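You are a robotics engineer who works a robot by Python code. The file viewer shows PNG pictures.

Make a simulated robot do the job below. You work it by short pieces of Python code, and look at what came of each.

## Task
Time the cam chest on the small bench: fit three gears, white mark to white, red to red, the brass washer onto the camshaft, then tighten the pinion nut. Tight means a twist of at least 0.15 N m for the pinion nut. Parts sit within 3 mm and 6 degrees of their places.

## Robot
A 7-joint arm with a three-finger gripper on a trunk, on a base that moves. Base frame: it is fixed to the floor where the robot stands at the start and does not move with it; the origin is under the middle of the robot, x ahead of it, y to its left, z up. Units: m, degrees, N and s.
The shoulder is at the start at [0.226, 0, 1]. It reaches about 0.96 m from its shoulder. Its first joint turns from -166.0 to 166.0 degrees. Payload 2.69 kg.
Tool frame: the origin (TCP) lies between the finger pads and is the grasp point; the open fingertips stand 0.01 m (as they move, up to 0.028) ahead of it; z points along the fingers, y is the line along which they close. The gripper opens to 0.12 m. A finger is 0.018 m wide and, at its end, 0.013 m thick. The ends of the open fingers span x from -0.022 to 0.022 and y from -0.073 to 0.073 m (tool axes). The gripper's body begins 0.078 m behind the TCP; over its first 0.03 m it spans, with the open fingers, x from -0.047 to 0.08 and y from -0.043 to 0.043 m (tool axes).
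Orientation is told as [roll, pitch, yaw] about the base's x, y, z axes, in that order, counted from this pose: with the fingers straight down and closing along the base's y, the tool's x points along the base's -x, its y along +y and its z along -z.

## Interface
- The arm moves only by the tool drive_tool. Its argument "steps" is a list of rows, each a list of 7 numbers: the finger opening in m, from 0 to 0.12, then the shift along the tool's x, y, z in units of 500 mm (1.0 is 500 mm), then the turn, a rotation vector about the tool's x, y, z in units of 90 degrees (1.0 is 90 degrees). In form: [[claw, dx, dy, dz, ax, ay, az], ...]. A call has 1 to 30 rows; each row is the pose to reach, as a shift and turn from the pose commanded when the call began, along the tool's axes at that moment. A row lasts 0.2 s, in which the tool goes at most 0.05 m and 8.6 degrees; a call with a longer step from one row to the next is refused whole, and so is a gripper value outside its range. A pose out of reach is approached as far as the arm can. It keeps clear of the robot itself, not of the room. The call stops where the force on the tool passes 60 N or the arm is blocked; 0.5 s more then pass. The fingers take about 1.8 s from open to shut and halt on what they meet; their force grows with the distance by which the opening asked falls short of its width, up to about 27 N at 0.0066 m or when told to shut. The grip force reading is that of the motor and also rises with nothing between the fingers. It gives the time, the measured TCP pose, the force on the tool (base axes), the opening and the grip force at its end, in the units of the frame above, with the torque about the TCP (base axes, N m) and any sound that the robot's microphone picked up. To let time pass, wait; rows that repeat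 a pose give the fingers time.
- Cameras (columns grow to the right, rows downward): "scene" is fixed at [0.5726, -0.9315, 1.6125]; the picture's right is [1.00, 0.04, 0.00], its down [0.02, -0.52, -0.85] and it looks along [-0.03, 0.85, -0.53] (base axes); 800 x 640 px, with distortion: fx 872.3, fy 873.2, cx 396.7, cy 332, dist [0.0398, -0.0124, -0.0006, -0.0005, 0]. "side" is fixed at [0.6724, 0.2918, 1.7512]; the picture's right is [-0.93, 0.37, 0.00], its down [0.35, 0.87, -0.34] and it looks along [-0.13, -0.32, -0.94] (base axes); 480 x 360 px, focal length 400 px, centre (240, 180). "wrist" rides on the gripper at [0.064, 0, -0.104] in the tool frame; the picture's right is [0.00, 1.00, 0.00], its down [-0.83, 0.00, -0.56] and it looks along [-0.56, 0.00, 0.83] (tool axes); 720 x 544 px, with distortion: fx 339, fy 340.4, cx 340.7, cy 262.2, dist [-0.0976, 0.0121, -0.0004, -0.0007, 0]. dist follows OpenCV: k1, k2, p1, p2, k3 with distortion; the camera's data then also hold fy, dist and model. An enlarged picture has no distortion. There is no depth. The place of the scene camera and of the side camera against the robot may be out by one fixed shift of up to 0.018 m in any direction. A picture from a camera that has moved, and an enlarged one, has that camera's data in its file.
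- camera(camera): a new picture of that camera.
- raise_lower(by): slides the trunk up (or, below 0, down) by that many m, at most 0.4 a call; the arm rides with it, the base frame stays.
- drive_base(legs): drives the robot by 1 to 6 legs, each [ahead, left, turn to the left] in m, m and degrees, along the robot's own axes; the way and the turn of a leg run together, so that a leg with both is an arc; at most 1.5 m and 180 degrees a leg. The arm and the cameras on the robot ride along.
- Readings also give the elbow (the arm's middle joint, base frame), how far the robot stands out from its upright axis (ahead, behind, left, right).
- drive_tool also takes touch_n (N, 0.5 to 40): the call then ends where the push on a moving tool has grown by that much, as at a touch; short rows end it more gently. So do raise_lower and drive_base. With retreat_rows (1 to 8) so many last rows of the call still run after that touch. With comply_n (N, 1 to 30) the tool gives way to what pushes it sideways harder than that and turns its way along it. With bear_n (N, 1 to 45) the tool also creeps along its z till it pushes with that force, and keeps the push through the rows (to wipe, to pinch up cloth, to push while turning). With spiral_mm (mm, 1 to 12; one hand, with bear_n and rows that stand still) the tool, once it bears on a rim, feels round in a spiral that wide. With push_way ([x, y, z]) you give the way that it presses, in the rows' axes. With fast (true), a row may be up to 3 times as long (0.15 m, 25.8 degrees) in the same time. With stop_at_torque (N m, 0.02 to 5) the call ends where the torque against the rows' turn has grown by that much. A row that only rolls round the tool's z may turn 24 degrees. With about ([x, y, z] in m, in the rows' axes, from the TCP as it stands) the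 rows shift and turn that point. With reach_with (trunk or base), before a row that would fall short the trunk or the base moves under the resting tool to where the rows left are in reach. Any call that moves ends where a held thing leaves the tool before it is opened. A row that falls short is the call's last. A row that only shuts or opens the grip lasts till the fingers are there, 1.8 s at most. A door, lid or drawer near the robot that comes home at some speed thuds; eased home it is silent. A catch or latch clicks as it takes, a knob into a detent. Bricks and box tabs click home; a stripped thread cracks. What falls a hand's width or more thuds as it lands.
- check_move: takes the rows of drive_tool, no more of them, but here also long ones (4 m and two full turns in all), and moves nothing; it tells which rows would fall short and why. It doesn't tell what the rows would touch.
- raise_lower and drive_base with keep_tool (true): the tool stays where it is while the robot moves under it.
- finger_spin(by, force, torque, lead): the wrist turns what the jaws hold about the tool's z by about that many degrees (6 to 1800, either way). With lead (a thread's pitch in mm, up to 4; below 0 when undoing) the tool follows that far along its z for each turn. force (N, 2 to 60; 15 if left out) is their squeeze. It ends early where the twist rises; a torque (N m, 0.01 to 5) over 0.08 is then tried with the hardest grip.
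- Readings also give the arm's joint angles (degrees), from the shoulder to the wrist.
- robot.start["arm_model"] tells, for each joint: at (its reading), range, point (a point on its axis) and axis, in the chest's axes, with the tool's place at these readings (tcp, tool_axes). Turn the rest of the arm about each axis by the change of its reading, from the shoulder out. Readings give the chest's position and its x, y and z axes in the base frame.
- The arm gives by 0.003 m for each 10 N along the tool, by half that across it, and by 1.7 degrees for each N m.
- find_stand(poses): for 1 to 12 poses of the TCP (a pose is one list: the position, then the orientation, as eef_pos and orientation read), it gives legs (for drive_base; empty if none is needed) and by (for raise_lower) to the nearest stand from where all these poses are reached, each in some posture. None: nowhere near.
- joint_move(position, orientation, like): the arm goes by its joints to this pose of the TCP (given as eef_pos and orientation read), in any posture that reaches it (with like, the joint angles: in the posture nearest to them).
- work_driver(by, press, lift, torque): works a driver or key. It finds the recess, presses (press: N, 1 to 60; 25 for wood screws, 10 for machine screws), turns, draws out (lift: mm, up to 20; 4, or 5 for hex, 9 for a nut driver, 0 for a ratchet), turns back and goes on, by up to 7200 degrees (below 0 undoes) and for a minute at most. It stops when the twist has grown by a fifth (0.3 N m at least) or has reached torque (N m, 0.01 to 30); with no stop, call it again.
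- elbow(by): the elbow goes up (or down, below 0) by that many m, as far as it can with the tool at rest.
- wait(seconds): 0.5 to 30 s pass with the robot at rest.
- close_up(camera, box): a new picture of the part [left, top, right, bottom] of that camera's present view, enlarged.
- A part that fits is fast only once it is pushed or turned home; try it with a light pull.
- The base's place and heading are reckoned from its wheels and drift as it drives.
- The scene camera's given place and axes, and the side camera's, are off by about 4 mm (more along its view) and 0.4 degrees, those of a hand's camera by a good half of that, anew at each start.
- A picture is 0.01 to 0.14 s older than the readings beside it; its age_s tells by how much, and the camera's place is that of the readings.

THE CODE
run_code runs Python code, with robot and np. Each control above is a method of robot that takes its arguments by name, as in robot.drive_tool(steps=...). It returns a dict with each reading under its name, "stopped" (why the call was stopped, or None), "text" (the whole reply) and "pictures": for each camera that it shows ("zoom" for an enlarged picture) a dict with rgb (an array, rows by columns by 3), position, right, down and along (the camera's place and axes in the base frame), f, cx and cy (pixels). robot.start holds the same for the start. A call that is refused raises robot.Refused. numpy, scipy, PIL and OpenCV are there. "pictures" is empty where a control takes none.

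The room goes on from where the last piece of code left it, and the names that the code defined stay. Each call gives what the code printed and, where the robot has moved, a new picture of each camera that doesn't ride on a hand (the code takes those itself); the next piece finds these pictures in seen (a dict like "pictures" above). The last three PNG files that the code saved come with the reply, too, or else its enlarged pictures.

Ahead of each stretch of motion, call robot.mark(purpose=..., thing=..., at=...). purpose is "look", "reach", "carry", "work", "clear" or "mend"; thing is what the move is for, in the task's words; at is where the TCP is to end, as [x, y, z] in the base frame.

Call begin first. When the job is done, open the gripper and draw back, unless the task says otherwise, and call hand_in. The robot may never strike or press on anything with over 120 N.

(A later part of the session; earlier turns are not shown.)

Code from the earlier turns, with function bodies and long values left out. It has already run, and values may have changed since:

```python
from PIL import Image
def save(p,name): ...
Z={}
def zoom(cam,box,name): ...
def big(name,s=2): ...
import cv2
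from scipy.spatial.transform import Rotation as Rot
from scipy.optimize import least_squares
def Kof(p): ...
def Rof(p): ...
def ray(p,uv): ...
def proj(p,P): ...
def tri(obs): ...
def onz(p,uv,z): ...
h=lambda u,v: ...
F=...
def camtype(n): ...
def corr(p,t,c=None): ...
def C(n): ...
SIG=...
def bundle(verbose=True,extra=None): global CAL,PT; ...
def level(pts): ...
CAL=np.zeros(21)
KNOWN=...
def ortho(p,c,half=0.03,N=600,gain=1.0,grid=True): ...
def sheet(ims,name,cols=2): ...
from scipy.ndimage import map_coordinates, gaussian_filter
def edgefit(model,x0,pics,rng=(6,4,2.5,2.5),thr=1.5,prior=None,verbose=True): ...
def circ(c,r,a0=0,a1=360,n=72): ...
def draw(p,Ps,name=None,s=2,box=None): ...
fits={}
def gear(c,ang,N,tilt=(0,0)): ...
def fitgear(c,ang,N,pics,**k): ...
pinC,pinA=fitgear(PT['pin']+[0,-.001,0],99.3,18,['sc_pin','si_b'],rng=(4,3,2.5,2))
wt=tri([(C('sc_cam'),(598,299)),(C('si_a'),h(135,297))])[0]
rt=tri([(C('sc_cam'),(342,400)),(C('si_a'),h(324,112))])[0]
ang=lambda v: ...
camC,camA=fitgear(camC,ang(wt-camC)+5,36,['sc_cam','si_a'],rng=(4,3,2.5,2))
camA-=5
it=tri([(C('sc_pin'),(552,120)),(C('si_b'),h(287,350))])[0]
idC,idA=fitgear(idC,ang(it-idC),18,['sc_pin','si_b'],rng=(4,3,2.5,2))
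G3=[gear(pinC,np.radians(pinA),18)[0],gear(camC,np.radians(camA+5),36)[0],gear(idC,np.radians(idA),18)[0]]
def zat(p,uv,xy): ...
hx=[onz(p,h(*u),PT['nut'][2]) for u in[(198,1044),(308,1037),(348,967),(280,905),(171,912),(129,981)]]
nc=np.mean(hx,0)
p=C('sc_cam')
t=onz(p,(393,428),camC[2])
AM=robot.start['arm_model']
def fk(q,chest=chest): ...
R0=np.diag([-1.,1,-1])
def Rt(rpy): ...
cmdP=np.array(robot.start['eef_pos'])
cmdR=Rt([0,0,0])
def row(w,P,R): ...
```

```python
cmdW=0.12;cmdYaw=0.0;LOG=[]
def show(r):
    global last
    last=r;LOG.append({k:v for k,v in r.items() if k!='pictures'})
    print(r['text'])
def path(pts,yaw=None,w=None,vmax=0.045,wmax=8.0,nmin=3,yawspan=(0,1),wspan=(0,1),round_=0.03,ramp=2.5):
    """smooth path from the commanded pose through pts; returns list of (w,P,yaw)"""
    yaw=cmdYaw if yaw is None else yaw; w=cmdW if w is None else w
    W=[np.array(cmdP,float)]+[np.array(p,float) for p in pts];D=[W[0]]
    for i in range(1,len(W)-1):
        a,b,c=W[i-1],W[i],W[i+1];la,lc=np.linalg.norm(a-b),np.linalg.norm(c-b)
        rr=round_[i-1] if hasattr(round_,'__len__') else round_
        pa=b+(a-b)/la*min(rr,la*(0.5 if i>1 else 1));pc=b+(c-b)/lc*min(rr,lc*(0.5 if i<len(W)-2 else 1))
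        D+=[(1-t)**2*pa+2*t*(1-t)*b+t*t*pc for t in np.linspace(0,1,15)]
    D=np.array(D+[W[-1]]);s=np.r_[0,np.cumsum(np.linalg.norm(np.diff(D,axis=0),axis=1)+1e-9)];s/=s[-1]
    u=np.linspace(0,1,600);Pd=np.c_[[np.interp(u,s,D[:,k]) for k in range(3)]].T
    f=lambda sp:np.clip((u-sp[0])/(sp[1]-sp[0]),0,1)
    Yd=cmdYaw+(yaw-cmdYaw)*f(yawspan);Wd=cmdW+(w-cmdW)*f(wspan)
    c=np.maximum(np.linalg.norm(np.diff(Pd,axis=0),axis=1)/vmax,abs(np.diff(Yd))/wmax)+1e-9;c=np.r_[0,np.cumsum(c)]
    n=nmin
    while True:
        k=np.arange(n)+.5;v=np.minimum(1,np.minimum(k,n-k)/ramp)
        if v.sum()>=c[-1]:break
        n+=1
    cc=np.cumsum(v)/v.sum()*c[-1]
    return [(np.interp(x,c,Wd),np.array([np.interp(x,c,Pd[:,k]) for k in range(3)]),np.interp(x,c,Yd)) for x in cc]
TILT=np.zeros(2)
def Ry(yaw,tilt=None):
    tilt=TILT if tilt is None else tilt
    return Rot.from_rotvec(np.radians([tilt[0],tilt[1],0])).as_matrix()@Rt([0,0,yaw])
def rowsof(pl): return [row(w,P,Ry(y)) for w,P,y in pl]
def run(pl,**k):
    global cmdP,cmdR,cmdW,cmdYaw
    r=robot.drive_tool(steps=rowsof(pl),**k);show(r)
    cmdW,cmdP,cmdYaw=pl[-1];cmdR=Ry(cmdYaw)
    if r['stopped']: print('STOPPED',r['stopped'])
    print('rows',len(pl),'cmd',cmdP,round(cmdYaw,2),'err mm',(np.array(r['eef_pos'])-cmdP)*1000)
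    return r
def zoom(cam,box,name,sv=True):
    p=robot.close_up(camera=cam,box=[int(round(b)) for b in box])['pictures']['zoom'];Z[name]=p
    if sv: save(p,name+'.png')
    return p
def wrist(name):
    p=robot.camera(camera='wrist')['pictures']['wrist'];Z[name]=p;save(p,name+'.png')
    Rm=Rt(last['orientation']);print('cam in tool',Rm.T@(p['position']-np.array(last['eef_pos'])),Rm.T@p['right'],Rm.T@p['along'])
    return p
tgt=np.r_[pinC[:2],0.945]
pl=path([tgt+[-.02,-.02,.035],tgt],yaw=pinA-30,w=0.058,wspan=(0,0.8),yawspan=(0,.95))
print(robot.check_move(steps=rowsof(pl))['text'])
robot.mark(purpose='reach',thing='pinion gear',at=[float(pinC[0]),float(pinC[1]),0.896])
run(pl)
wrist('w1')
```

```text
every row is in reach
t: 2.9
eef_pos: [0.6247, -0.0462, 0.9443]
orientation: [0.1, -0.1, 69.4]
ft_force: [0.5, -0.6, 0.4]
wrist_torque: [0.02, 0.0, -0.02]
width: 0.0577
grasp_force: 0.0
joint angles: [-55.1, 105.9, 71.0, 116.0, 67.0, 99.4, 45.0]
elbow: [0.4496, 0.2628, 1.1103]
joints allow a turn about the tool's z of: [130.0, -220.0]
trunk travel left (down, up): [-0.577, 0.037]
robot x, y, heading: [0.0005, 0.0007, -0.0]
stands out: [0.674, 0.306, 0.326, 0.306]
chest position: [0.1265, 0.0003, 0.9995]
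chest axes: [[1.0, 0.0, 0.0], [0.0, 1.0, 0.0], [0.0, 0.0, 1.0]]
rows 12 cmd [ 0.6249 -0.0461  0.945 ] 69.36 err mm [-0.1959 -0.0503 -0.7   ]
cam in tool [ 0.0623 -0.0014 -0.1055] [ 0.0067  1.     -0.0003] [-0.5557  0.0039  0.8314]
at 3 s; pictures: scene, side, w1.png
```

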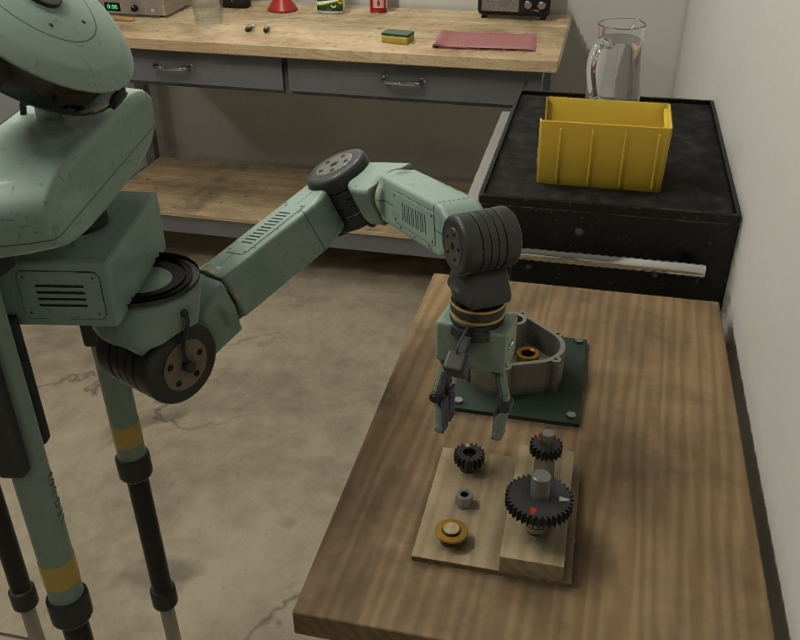

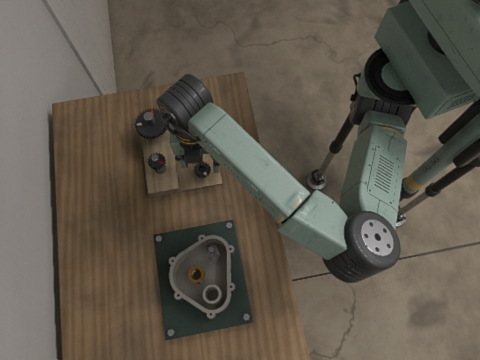

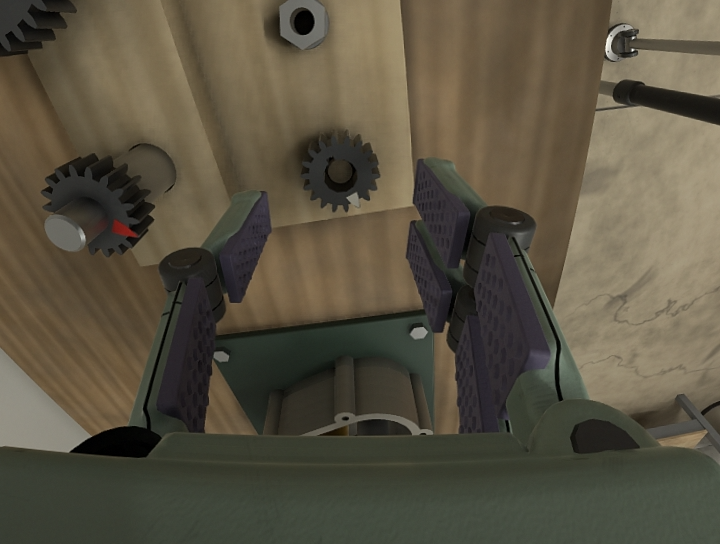

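```python
POSE={}
def wz(box,name,sv=True):
    p=zoom('wrist',box,name,sv);POSE[name]=(np.array(last['eef_pos']),Rt(last['orientation']),np.array(cmdP),cmdR.copy());return p
wz([270,120,410,226],'w1_pin',False);wz([20,130,200,266],'w1_idl',False);wz([245,0,365,90],'w1_nut',False);wz([200,290,440,470],'w1_chest')
zoom('scene',[410,370,550,482],'sc_g1');zoom('side',[160,130,230,183],'si_g1');big('si_g1')
print({k:v for k,v in Z['w1'].items() if k!='rgb'})
print({k:v for k,v in Z['w1_pin'].items() if k!='rgb'})
print(proj(C('w1'),[pinC,PT['nut'],PT['idltop'],PT['b1'],PT['b2'],PT['e6'],PT['e1']]))
print(proj(Z['w1'],[pinC,PT['nut'],PT['idltop'],PT['b1'],PT['b2'],PT['e6'],PT['e1']]))
```

```text
{'position': array([ 0.6042, -0.1053,  1.0497]), 'right': array([-0.9384,  0.3456,  0.002 ]), 'down': array([0.288 , 0.7789, 0.5572]), 'along': array([ 0.191 ,  0.5234, -0.8304]), 'f': 339.0, 'cx': 340.7, 'cy': 262.2, 'fy': 340.4, 'dist': array([-0.0976,  0.0121, -0.0004, -0.0007,  0.    ]), 'model': 'radial', 'age_s': 0.04}
{'position': array([ 0.6042, -0.1053,  1.0497]), 'right': array([-0.9384,  0.3456,  0.002 ]), 'down': array([0.288 , 0.7789, 0.5572]), 'along': array([ 0.191 ,  0.5234, -0.8304]), 'f': 1706.5, 'cx': 363.1, 'cy': 728.1, 'age_s': 0.04}
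[[341.8344 176.8   ]
 [304.5072  23.9078]
 [ 70.5332 232.5579]
 [418.9026 332.5222]
 [222.6836 355.0825]
 [346.0652 417.0248]
 [422.732  433.0803]]
[[342.0454 183.5233]
 [305.7672  34.3938]
 [ 77.4177 239.7762]
 [417.7031 335.216 ]
 [223.7736 357.2535]
 [345.7527 418.6518]
 [421.4009 434.4814]]
at 3 s; pictures: w1_chest.png, sc_g1.png, si_g1.png
```

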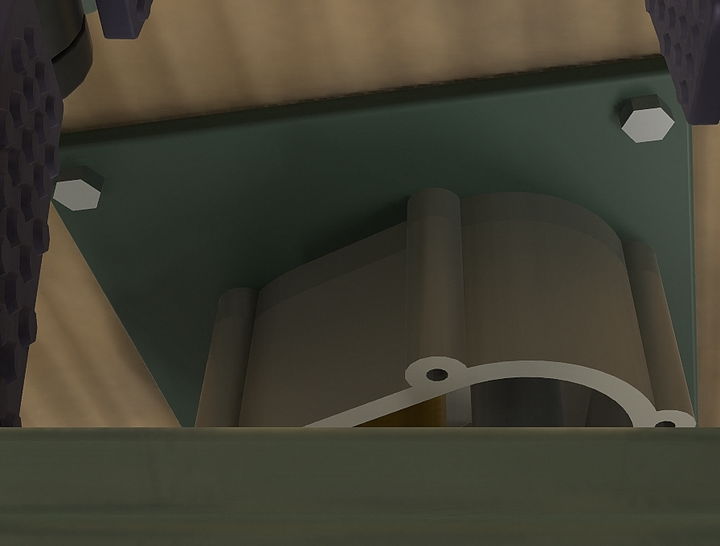

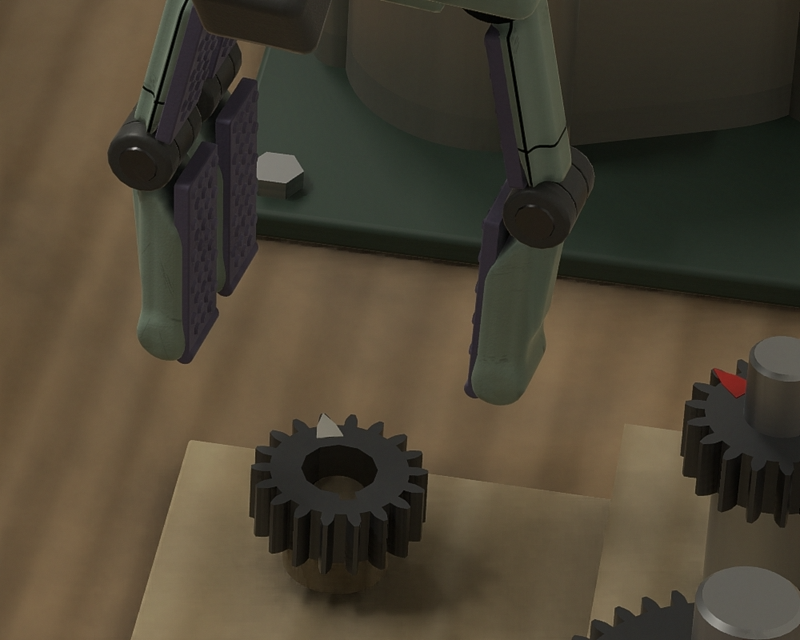

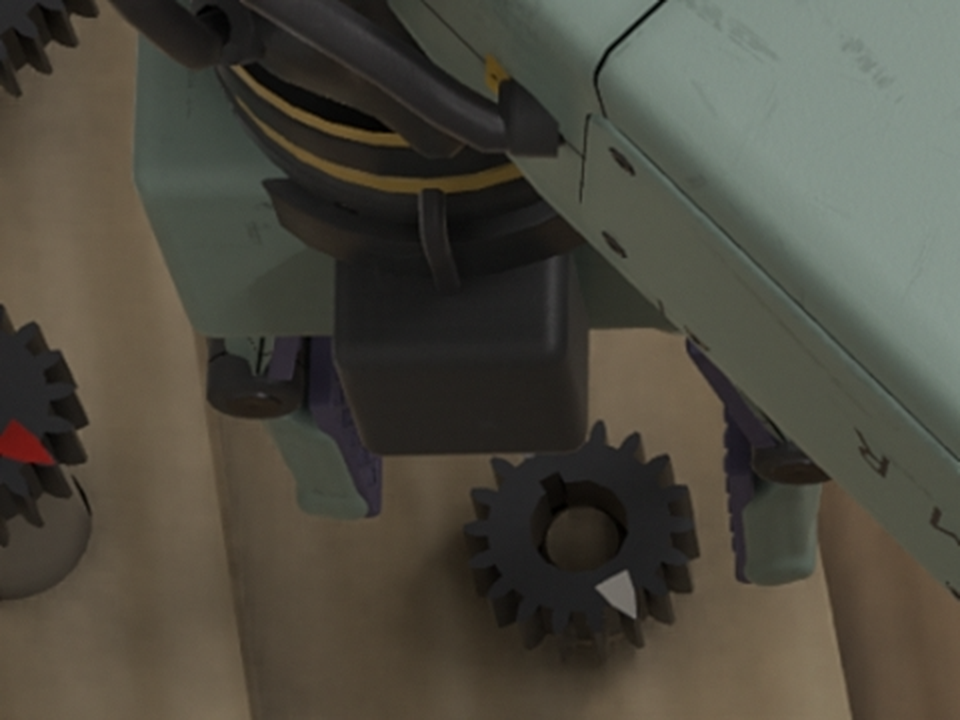

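```python
def obsfit(n,c,mk,rng=(8,5,3,2),scale=False,start_uv=None):
    p=C(n);R=Rof(p);c=np.array(c,float)
    if start_uv is not None:
        o,v=ray(p,start_uv);c=o+v*np.linalg.norm(c-o)
    v=(c-p['position']);v/=np.linalg.norm(v)
    x=edgefit(lambda x,i:mk(c+R[:,0]*x[0]+R[:,1]*x[1]+v*x[2]),[0,0,0],[p],rng=rng)
    X=c+R[:,0]*x[0]+R[:,1]*x[1]+v*x[2];print(n,X,x*1000)
    return (n,tuple(proj(p,X)[0]))
def via(nfrom,uv,nto):
    o,v=ray(Z[nfrom],uv);return proj(Z[nto],o+v*0.2)[0]
mkpin=lambda c:gear(c,np.radians(pinA),18);mkidl=lambda c:gear(c,np.radians(idA),18);mkcam=lambda c:gear(c,np.radians(camA+5),36)
mkc=lambda r:(lambda c:circ(c,r))
k=dict(rng=(3,2,2))
F['pin']=[obsfit('sc_pin',pinC,mkpin,**k),obsfit('si_b',pinC,mkpin,**k),obsfit('w1_pin',pinC,mkpin,start_uv=via('w1',(341,175),'w1_pin'))]
F['idl']=[obsfit('sc_pin',idC,mkidl,**k),obsfit('si_b',idC,mkidl,**k)]
F['cam']=[obsfit('sc_cam',camC,mkcam,**k),obsfit('si_a',camC,mkcam,**k)]
F['nut']=[obsfit(n,fits['nuthole'][:3],mkc(.0053),**k) for n in('sc_pin','si_a','w0_parts')]+[obsfit('w1_nut',fits['nuthole'][:3],mkc(.0053),start_uv=via('w1',(302,21),'w1_nut'))]
for key,f,ns in[('bush','bush_in',['sc_shaft','si_bore']),('bore','bore_in',['sc_shaft','si_bore']),('shafttop','stud',['sc_shaft','si_shaft']),('washer','washer',['sc_washer','si_a','w0_parts'])]:
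    F[key]=[obsfit(n,fits[f][:3],mkc(fits[f][3]),**k) for n in ns]
F['idl'].append(obsfit('w1_idl',idC,mkidl,start_uv=via('w1',proj(C('w1'),idC)[0]+[-4,-.5],'w1_idl')))
F['b1'].append(('w1_chest',(647.5,124.5)));F['b2'].append(('w1_chest',(77.5,194.5)));F['e6'].append(('w1_chest',(436.5,374.5)))
GRP={}
def grp(n): return n.split('_')[0]
def corr2(p,n,c,g):
    t=camtype(n);q=corr(p,t,c)
    if t=='w' and grp(n) in g:
        e=g[grp(n)];q['position']=q['position']+e[:3];R2=Rot.from_rotvec(e[3:]).as_matrix()@Rof(q);q['right'],q['down'],q['along']=R2.T
    return q
def C(n): return corr2(Z[n],n,CAL,GRP)
GS=np.r_[[.0005]*3,[np.radians(.1)]*3]
def bundle(verbose=True,extra=level):
    global CAL,PT,GRP
    keys=[k for k in F if len(F[k])>1]
    gs=sorted({grp(n) for k in keys for n,_ in F[k] if camtype(n)=='w'});m=21+6*len(gs)
    X0=np.concatenate([tri([(C(n),uv) for n,uv in F[k]])[0] for k in keys])
    byp={}
    for i,k in enumerate(keys):
        for n,uv in F[k]: byp.setdefault(n,[]).append((i,uv))
    byp={n:(np.array([a for a,_ in v]),np.array([b for _,b in v])) for n,v in byp.items()}
    def res(x,show=False):
        c=x[:21];g={a:x[21+6*i:27+6*i] for i,a in enumerate(gs)};r=[c/SIG]+[e/GS for e in g.values()];X=x[m:].reshape(-1,3)
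        for n,(ii,uv) in byp.items():
            p=corr2(Z[n],n,c,g);e=proj(p,X[ii])-uv;d=np.linalg.norm(X[ii]-p['position'],axis=1)
            s=np.hypot(0.7,0.00018*p['f']/d);r.append((e/s[:,None]).ravel())
            if show:
                for j in range(len(ii)):
                    if np.linalg.norm(e[j])/s[j]>2.2: print('  res',keys[ii[j]],n,e[j])
        for n,uv,P,s in KNOWN:
            e=proj(corr2(Z[n],n,c,g),P)[0]-uv; r.append(e/s)
            if show: print('  known',n,e)
        if extra: r.append(extra(dict(zip(keys,X))))
        return np.concatenate(r)
    s=least_squares(res,np.r_[CAL,np.concatenate([GRP.get(a,np.zeros(6)) for a in gs]),X0],x_scale=0.001,max_nfev=12)
    CAL=s.x[:21];GRP={a:s.x[21+6*i:27+6*i] for i,a in enumerate(gs)};PT=dict(zip(keys,s.x[m:].reshape(-1,3)))
    sd=np.sqrt(np.diag(np.linalg.inv(s.jac.T@s.jac)))
    res(s.x,True)
    print('cost',s.cost,'CAL/SIG',np.round(CAL/SIG,2));print({a:np.round(e/GS,1) for a,e in GRP.items()})
    if verbose:
        for i,k in enumerate(keys): print(k,PT[k],np.round(sd[m+3*i:m+3+3*i]*1000,1))
bundle()
a=draw(C('w1_pin'),[mkpin(PT['pin'])[0]],s=1);b=draw(C('w1_idl'),[mkidl(PT['idl'])[0]],s=1);sheet([a,b],'o1.png')
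wz([200,140,480,352],'w1_f');big('w1_f');big('sc_g1')
```

```text
n [176] of 180 inl 0.97 med 0.24
sc_pin [ 0.6243 -0.0544  0.8914] [ -0.0644  -0.0082 -10.6892]
   n [173] of 180 inl 0.95 med 0.24
si_b [ 0.6254 -0.0431  0.8921] [-0.1151  0.0456 -8.1174]
   n [176] of 180 inl 0.95 med 0.25
w1_pin [ 0.6251 -0.0476  0.8873] [-0.3016  0.5808 -2.8527]
   n [158] of 180 inl 0.92 med 0.24
sc_pin [ 0.7135 -0.0914  0.9389] [ -0.1539  -0.0134 -10.2086]
   n [167] of 180 inl 0.96 med 0.25
si_b [ 0.7149 -0.0798  0.9404] [-0.2589  0.0776 -8.7433]
   n [320] of 360 inl 0.8 med 0.25
sc_cam [ 0.6964 -0.1816  0.9364] [-0.1811 -0.0257 -5.6264]
   n [353] of 360 inl 0.95 med 0.25
si_a [ 0.6974 -0.1738  0.9389] [-0.2725  0.0832 -7.3434]
   n [72] of 72 inl 1.0 med 0.01
sc_pin [ 0.6172 -0.1122  0.8729] [-0.0353 -0.0029  2.6589]
   n [72] of 72 inl 1.0 med 0.03
si_a [ 0.616  -0.1236  0.8549] [-0.1344  0.0473 21.9677]
   n [72] of 72 inl 1.0 med 0.01
w0_parts [ 0.6166 -0.1143  0.8752] [ 0.108   0.0761 -0.7546]
   n [71] of 72 inl 1.0 med 0.02
w1_nut [ 0.6175 -0.1149  0.8774] [ 0.019   0.1745 -2.5036]
   n [71] of 72 inl 0.86 med 0.27
sc_shaft [0.7192 0.1851 0.8878] [ 0.0014 -0.0448  9.7624]
   n [58] of 72 inl 0.98 med 0.05
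si_bore [0.7176 0.1783 0.9017] [ 0.0422  0.0729 -8.8177]
   n [72] of 72 inl 0.76 med 0.28
sc_shaft [0.7005 0.2327 0.9192] [-0.0194 -0.0231  4.8144]
   n [72] of 72 inl 1.0 med 0.02
si_bore [0.7    0.2287 0.9229] [-0.0232  0.0165 -1.2979]
   n [72] of 72 inl 1.0 med 0.01
sc_shaft [0.6707 0.1535 0.9517] [ 0.0074 -0.0034  3.6367]
   n [49] of 72 inl 0.92 med 0.2
si_shaft [0.6707 0.1564 0.9846] [ -0.2171   0.1004 -31.698 ]
   n [67] of 72 inl 1.0 med 0.23
sc_washer [ 0.6006 -0.1743  0.8728] [-0.0522  0.1163  0.6003]
   n [72] of 72 inl 0.82 med 0.41
si_a [ 0.6018 -0.1688  0.8837] [ -0.1568   0.32   -11.8705]
   n [67] of 72 inl 0.97 med 0.24
w0_parts [ 0.6007 -0.1746  0.8734] [0.0124 0.0276 0.0231]
   n [148] of 180 inl 0.92 med 0.49
w1_idl [ 0.7145 -0.0848  0.9354] [-0.5927  0.2137 -2.8582]
  known sc_grip [ 0.3293 -3.3476]
  known sc_grip [0.5138 0.6907]
cost 9.932964782184008 CAL/SIG [-0.14  0.7  -0.6   0.07  0.54  0.87  0.23 -1.2   0.33  0.12 -0.16 -0.85 -0.52  0.58  0.11  0.04  1.38  1.26 -0.57 -0.35  0.91]
{'w0': array([ 0.3, -0.2,  0.5, -0. , -0.6, -0.1]), 'w1': array([-0.1,  0.2, -0.5, -0.2,  0.3, -0.4])}
camtop [ 0.6979 -0.1782  0.9632] [1.3 1.1 1.8]
idltop [ 0.7155 -0.0847  0.9487] [1.3 1.1 1.9]
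pin [ 0.6254 -0.0469  0.8856] [1.  1.  1.9]
nut [ 0.6176 -0.1147  0.8756] [1.  1.  1.9]
peg [ 0.601  -0.1751  0.8776] [1.  1.  1.9]
washer [ 0.6012 -0.1751  0.8739] [1.  1.  1.9]
shafttop [0.6711 0.1494 0.9548] [1.3 1.3 1.9]
bush [0.7186 0.176  0.8941] [1.4 1.4 2. ]
bore [0.7006 0.2276 0.9228] [1.4 1.5 2. ]
e1 [0.6334 0.1556 0.9119] [1.1 1.3 1.9]
e2 [0.6598 0.2278 0.912 ] [1.3 1.5 1.9]
e4 [0.765  0.2039 0.912 ] [1.6 1.5 1.9]
e5 [0.7536 0.1345 0.912 ] [1.5 1.3 1.9]
e6 [0.681  0.1122 0.9119] [1.3 1.2 1.9]
b1 [0.6147 0.0964 0.8645] [1.1 1.2 2. ]
b2 [0.7716 0.0667 0.8646] [1.6 1.2 2. ]
b3 [0.8087 0.2622 0.8645] [1.8 1.8 2. ]
b4 [0.6517 0.2928 0.8645] [1.3 1.8 2. ]
idl [ 0.7155 -0.0845  0.9337] [1.3 1.  1.8]
cam [ 0.6978 -0.1782  0.9335] [1.3 1.1 1.8]
at 3 s; pictures: o1.png, w1_f.png, sc_g1.png
```

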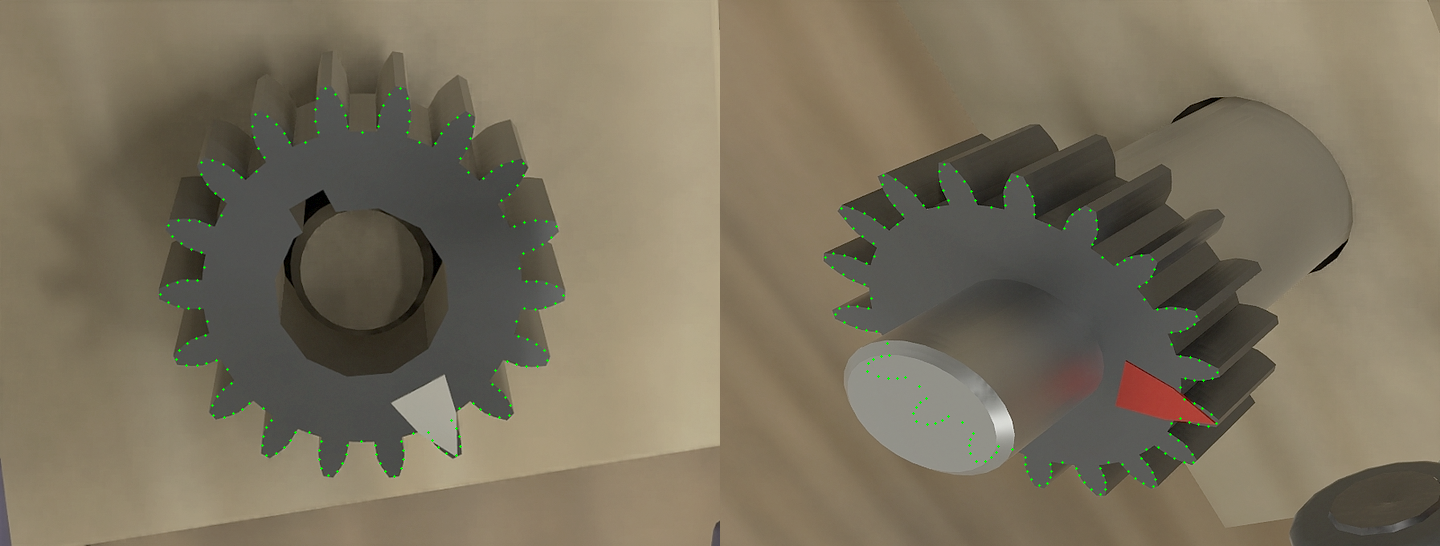

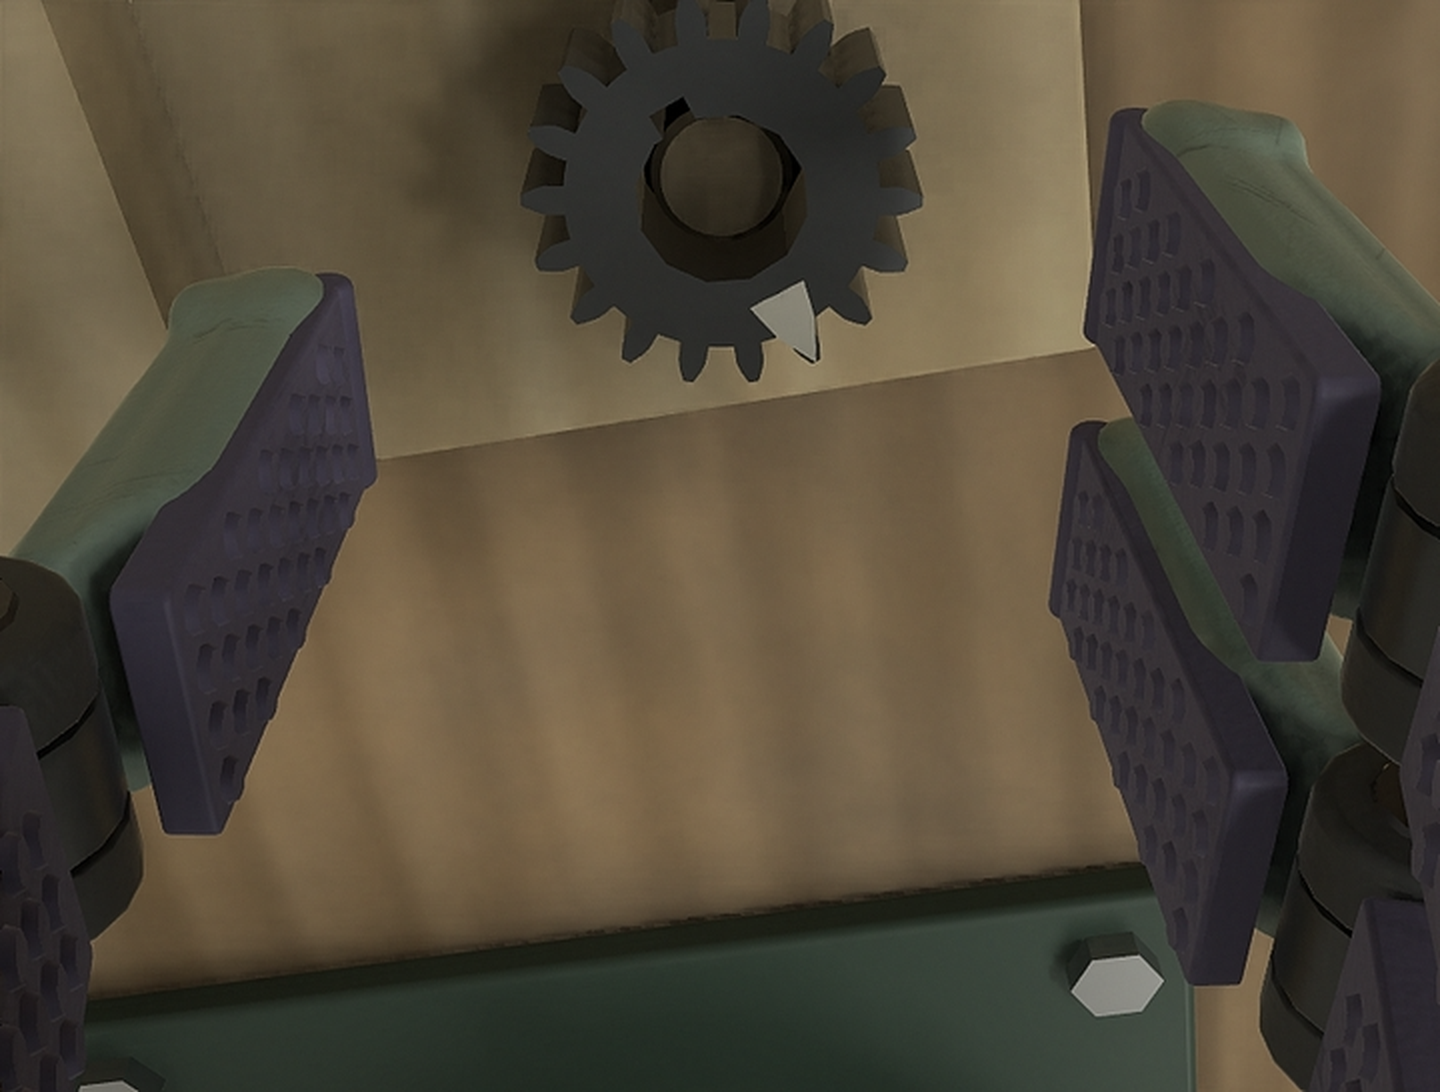

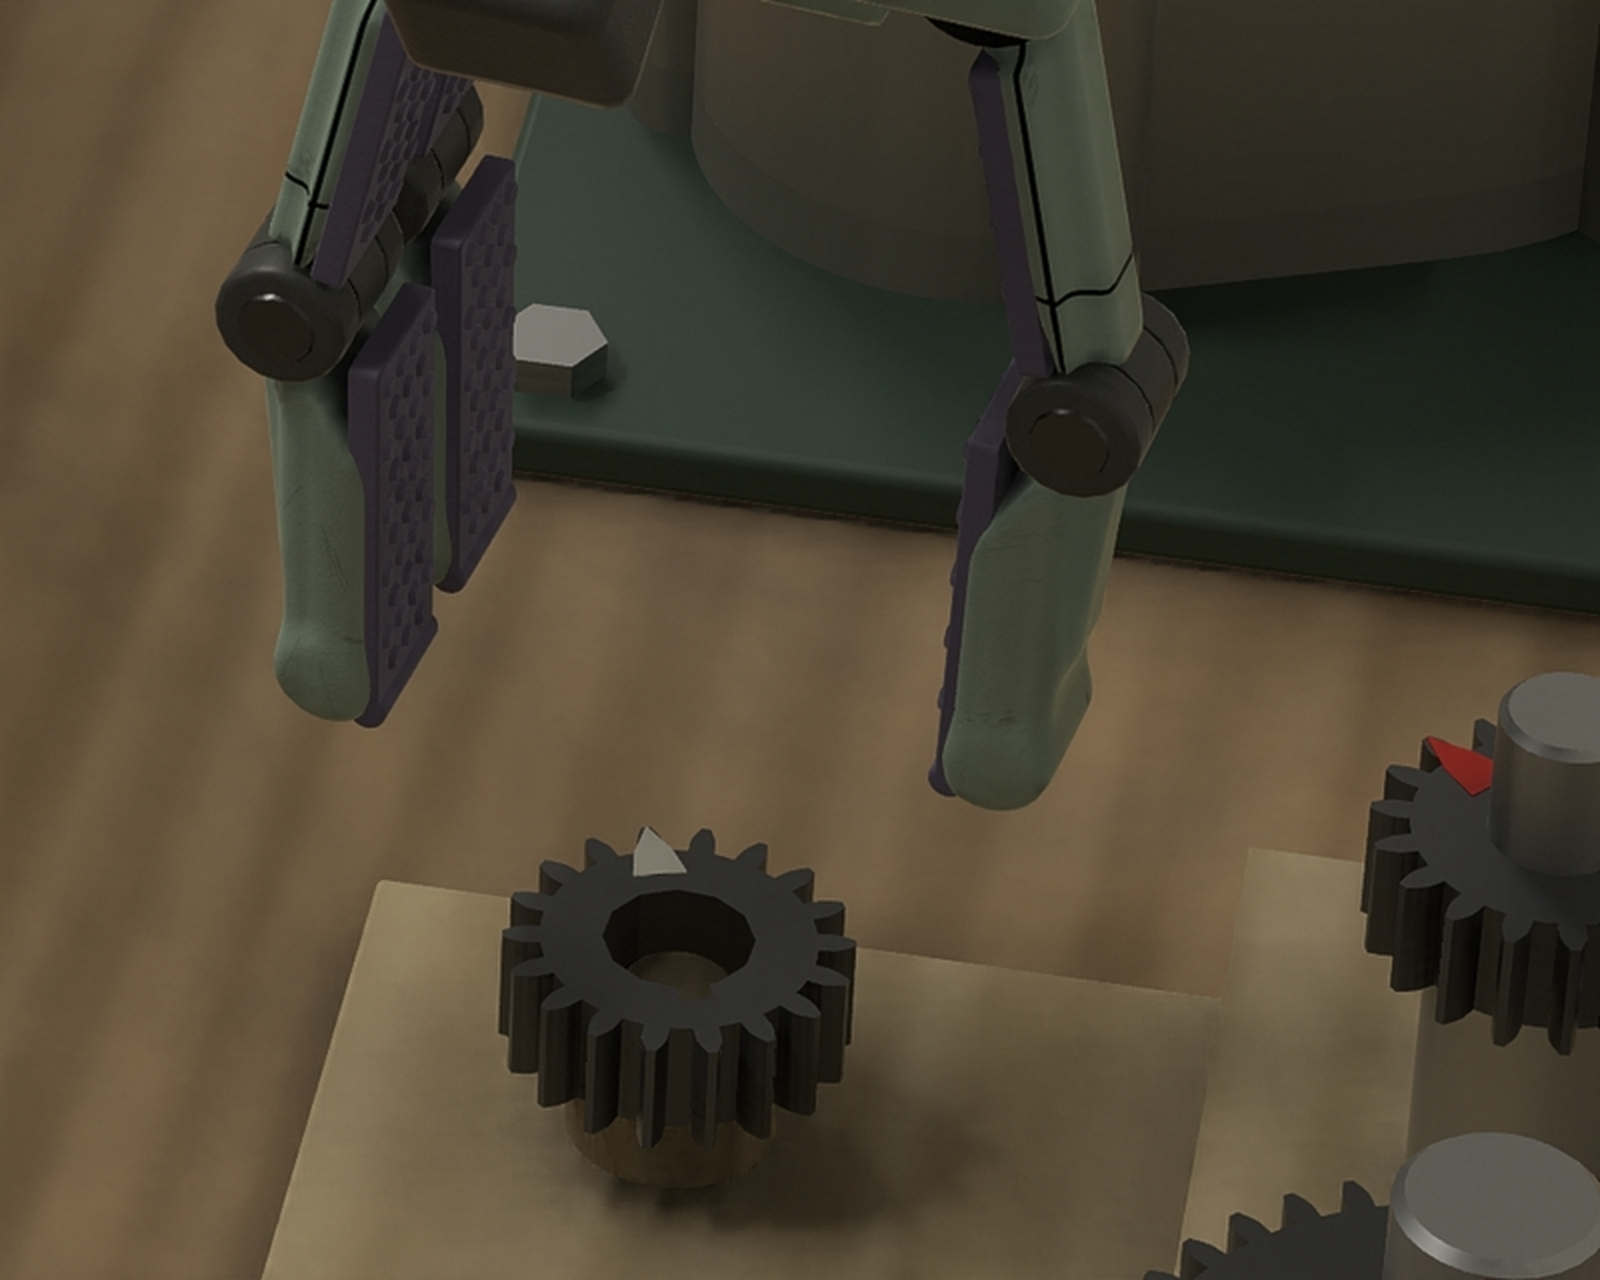

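```python
FP={'a':[('w1_f',h(1118,112)),('sc_g1',h(377,722))],'b':[('w1_f',h(1087,335)),('sc_g1',h(436,628))],'c':[('w1_f',h(1076,425)),('sc_g1',h(457,588))],
'd':[('w1_f',h(1052,609)),('sc_g1',h(515,497)),('si_g1',h(738,578))],'e':[('w1_f',h(346,278)),('sc_g1',h(933,788))],'f':[('w1_f',h(375,482)),('si_g1',h(379,512))],
'A':[('w1_f',h(1322,383)),('sc_g1',h(378,372))],'B':[('w1_f',h(1258,657)),('sc_g1',h(434,290))],'C':[('w1_f',h(1233,776)),('sc_g1',h(460,240))],'D':[('w1_f',h(1193,982)),('sc_g1',h(514,162))],'E':[('w1_f',h(163,597)),('sc_g1',h(968,442))]}
for k,o in FP.items():
    X,e=tri([(C(n),uv) for n,uv in o]);print(k,X,cmdR.T@(X-cmdP)*1000,np.round(np.array(e)*1000,2))
print('pinion in tool',cmdR.T@(PT['pin']-cmdP)*1000)
```

```text
a [ 0.5908 -0.055   0.9215] [20.2854 28.7769 23.4898] [0.06 0.06]
b [ 0.5973 -0.0384  0.9219] [ 2.5078 28.5083 23.1046] [0.03 0.03]
c [ 0.5999 -0.0307  0.9215] [-5.6974 28.8403 23.4742] [0.13 0.13]
d [ 0.6064 -0.014   0.922 ] [-23.5612  28.6498  22.9956] [0.11 0.16 0.16]
e [ 0.6512 -0.0632  0.9205] [  6.6506 -30.596   24.4637] [0.01 0.01]
f [ 0.6568 -0.0465  0.9221] [-10.9327 -30.0227  22.9202] [0.03 0.03]
A [ 0.5898 -0.0553  0.9692] [ 20.9606  29.639  -24.1729] [0. 0.]
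B [ 0.5959 -0.0387  0.9682] [  3.2946  29.7584 -23.2227] [0.06 0.06]
C [ 0.5989 -0.0323  0.9703] [ -3.7962  29.2187 -25.2701] [0.13 0.13]
D [ 0.6048 -0.0144  0.9684] [-22.6349  29.9879 -23.3657] [0.19 0.19]
E [ 0.6524 -0.0642  0.9681] [  7.2226 -32.0871 -23.1087] [0.04 0.04]
pinion in tool [ 0.5773 -0.7265 59.4157]
at 3 s; pictures: none, as the robot has not moved
```

```python
OFF=cmdR@np.array([-.0016,-.0009,0])   # where the pad centre really is against the commanded TCP
print(OFF)
tgt=np.r_[(PT['pin']-OFF)[:2],0.895]
robot.mark(purpose='reach',thing='pinion gear',at=tgt.tolist())
pl=path([tgt],w=0.052,vmax=0.02,ramp=2)
pl+=[(0.030,tgt,cmdYaw)]
run(pl)
wrist('w2');wz([220,150,460,331],'w2_pin');zoom('scene',[410,390,550,502],'sc_g2');
```

```text
[0.0014 0.0012 0.    ]
t: 5.5
eef_pos: [0.6232, -0.0486, 0.8961]
orientation: [0.1, -0.1, 69.3]
ft_force: [-0.2, 0.3, 0.2]
wrist_torque: [-0.02, -0.01, 0.01]
width: 0.0384
grasp_force: 26.7
joint angles: [-55.2, 102.7, 76.2, 119.9, 72.0, 95.5, 43.5]
elbow: [0.453, 0.2643, 1.0868]
joints allow a turn about the tool's z of: [130.0, -220.0]
trunk travel left (down, up): [-0.577, 0.037]
robot x, y, heading: [0.0005, 0.0007, -0.0]
stands out: [0.672, 0.306, 0.331, 0.306]
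chest position: [0.1265, 0.0003, 0.9995]
chest axes: [[1.0, 0.0, 0.0], [0.0, 1.0, 0.0], [0.0, 0.0, 1.0]]
rows 6 cmd [ 0.624  -0.0481  0.895 ] 69.36 err mm [-0.766 -0.474  1.1  ]
cam in tool [ 0.0633 -0.0018 -0.1041] [ 0.0074  1.0001 -0.0016] [-0.5547  0.0054  0.832 ]
at 6 s; pictures: scene, side, w2.png, w2_pin.png, sc_g2.png
```

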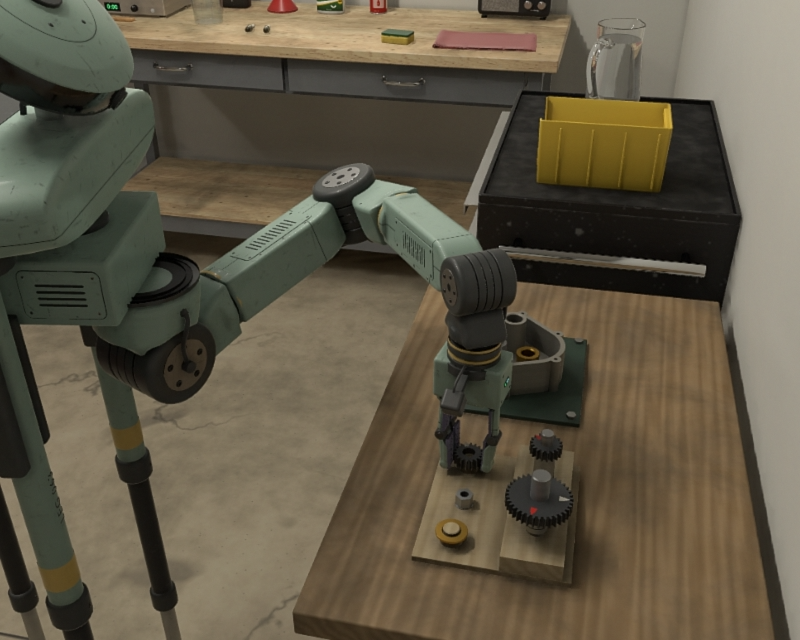

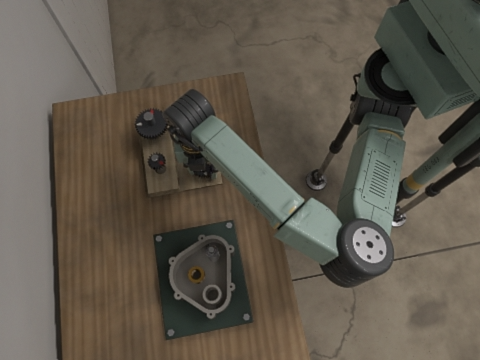

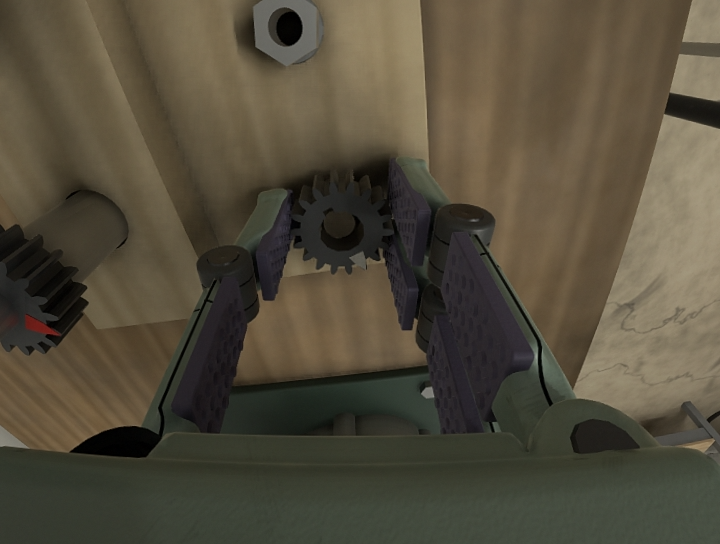

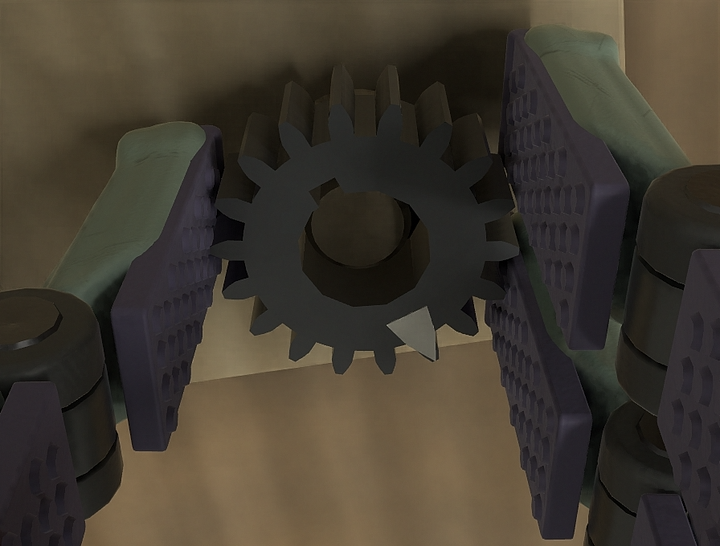

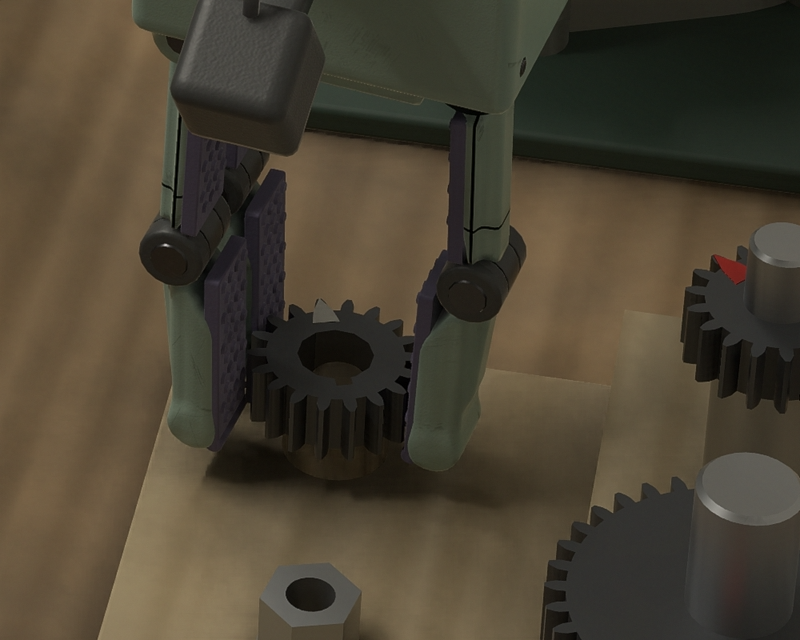

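```python
wz([230,0,350,90],'w2_nut',False)
F['nut'].append(obsfit('w2_nut',PT['nut'],mkc(.0053),start_uv=via('w2',(286,28),'w2_nut')))
F['pin2']=[obsfit('sc_g2',PT['pin'],mkpin,rng=(4,3,2)),obsfit('w2_pin',PT['pin'],mkpin,start_uv=(366,249))]
bundle(False)
def fitgear6(c,ang,N,pics,tilt=(0,0),**k):
    x=edgefit(lambda x,i:gear(x[:3],x[3],N,x[4:6]),np.r_[c,np.radians(ang),np.radians(tilt)],[C(n) for n in pics],**k);return x[:3],np.degrees(x[3]),np.degrees(x[4:])
print(PT['pin'],PT['pin2'],PT['shafttop'],PT['bush'])
for pics in(['sc_g2'],['w2_pin'],['sc_g2','w2_pin']):
    g=fitgear6(PT['pin2'],pinA,18,pics,rng=(4,3,2));print(g)
print('in tool',cmdR.T@(PT['pin2']-cmdP)*1000)
```

```text
n [72] of 72 inl 1.0 med 0.24
w2_nut [ 0.6178 -0.1147  0.8769] [-0.2573 -0.238  -1.4666]
   n [165] of 180 inl 0.94 med 0.24
sc_g2 [ 0.624  -0.0553  0.8927] [ -0.8907  -0.2518 -10.9545]
   n [176] of 180 inl 0.94 med 0.25
w2_pin [ 0.6246 -0.0472  0.8869] [-0.2319  0.1754 -1.386 ]
  known sc_grip [ 0.1834 -3.1765]
  known sc_grip [0.3267 0.8241]
cost 10.06408629553294 CAL/SIG [-0.14  0.71 -0.59  0.04  0.53  0.87  0.22 -1.17  0.34  0.1  -0.15 -0.85 -0.53  0.58  0.14  0.1   1.4   1.28 -0.59 -0.36  0.93]
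{'w0': array([ 0.3, -0.2,  0.5, -0. , -0.6, -0.2]), 'w1': array([ 0.1,  0.2, -0.4, -0.3,  0.1, -0.4]), 'w2': array([-0.3,  0.1, -0.1,  0. ,  0.1,  0.1])}
[ 0.6255 -0.0469  0.8856] [ 0.6246 -0.0463  0.8854] [0.6712 0.1494 0.9548] [0.7188 0.1761 0.8941]
   n [165] of 180 inl 0.94 med 0.24
(array([ 0.6241, -0.0552,  0.8927]), np.float64(99.22551717425033), array([0.0133, 0.0321]))
   n [175] of 180 inl 0.95 med 0.25
(array([ 0.6244, -0.047 ,  0.8869]), np.float64(99.31469248422664), array([-0.031 ,  0.1417]))
   n [165, 171] of 180 inl 0.84 med 0.49
(array([ 0.6246, -0.0464,  0.8855]), np.float64(99.266141399401), array([ 0.491 , -0.1033]))
in tool [-1.9383  0.0369  9.5957]
at 6 s; pictures: 041_zoom.png
```

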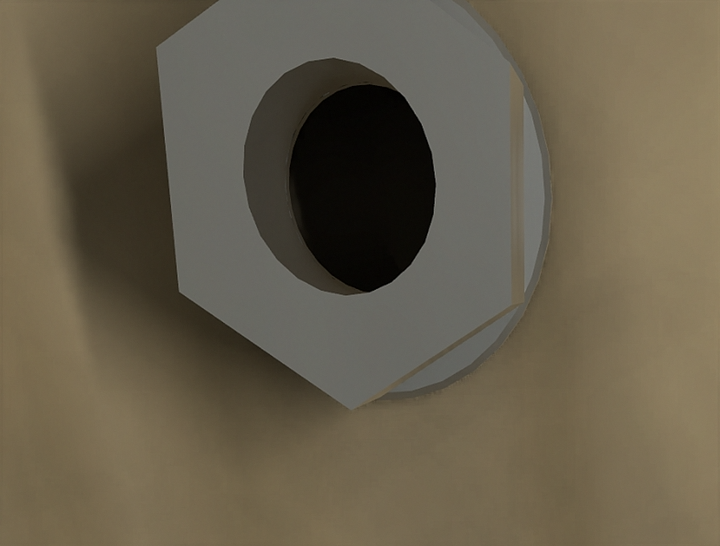

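```python
_gear=gear
def gear(c,ang,N,tilt=(0,0)):
    P,T=_gear(np.zeros(3),ang,N,tilt);return P*(1.0095 if N==18 else 1.007)+c,T
A1=ang(PT['bush']-PT['shafttop']);print(A1)
tgt=np.r_[PT['shafttop'][:2]-[.001,.001],0.985]
robot.mark(purpose='carry',thing='pinion gear',at=[float(tgt[0]),float(tgt[1]),0.953])
pl=path([cmdP+[0,0,.075],tgt+[0,0,.025],tgt],yaw=cmdYaw+A1-99.3,vmax=0.035,yawspan=(.12,.9),round_=[.05,.03],ramp=3)
print(robot.check_move(steps=rowsof(pl))['text'])
run(pl)
wrist('w3');wz([220,130,460,311],'w3_pin');zoom('scene',[440,270,580,382],'sc_g3');
```

```text
29.27730333935904
every row is in reach
t: 8.7
eef_pos: [0.6696, 0.1482, 0.9855]
orientation: [0.2, -0.1, -0.8]
ft_force: [-0.5, 0.3, -1.0]
wrist_torque: [0.0, 0.0, 0.01]
width: 0.0384
grasp_force: 26.3
joint angles: [-71.1, 105.6, 69.8, 100.0, 70.6, 106.3, 146.4]
elbow: [0.3667, 0.312, 1.1071]
joints allow a turn about the tool's z of: [20.0, -90.0]
trunk travel left (down, up): [-0.577, 0.037]
robot x, y, heading: [0.0005, 0.0007, -0.0]
stands out: [0.72, 0.306, 0.384, 0.306]
chest position: [0.1266, 0.0003, 0.9995]
chest axes: [[1.0, 0.0, -0.0001], [0.0, 1.0, 0.0], [0.0001, 0.0, 1.0]]
rows 14 cmd [0.6702 0.1484 0.985 ] -0.67 err mm [-0.5695 -0.216   0.5   ]
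cam in tool [ 0.062  -0.0001 -0.1038] [ 0.0031  1.     -0.0008] [-0.5554  0.0024  0.8316]
at 9 s; pictures: scene, side, w3.png, w3_pin.png, sc_g3.png
```

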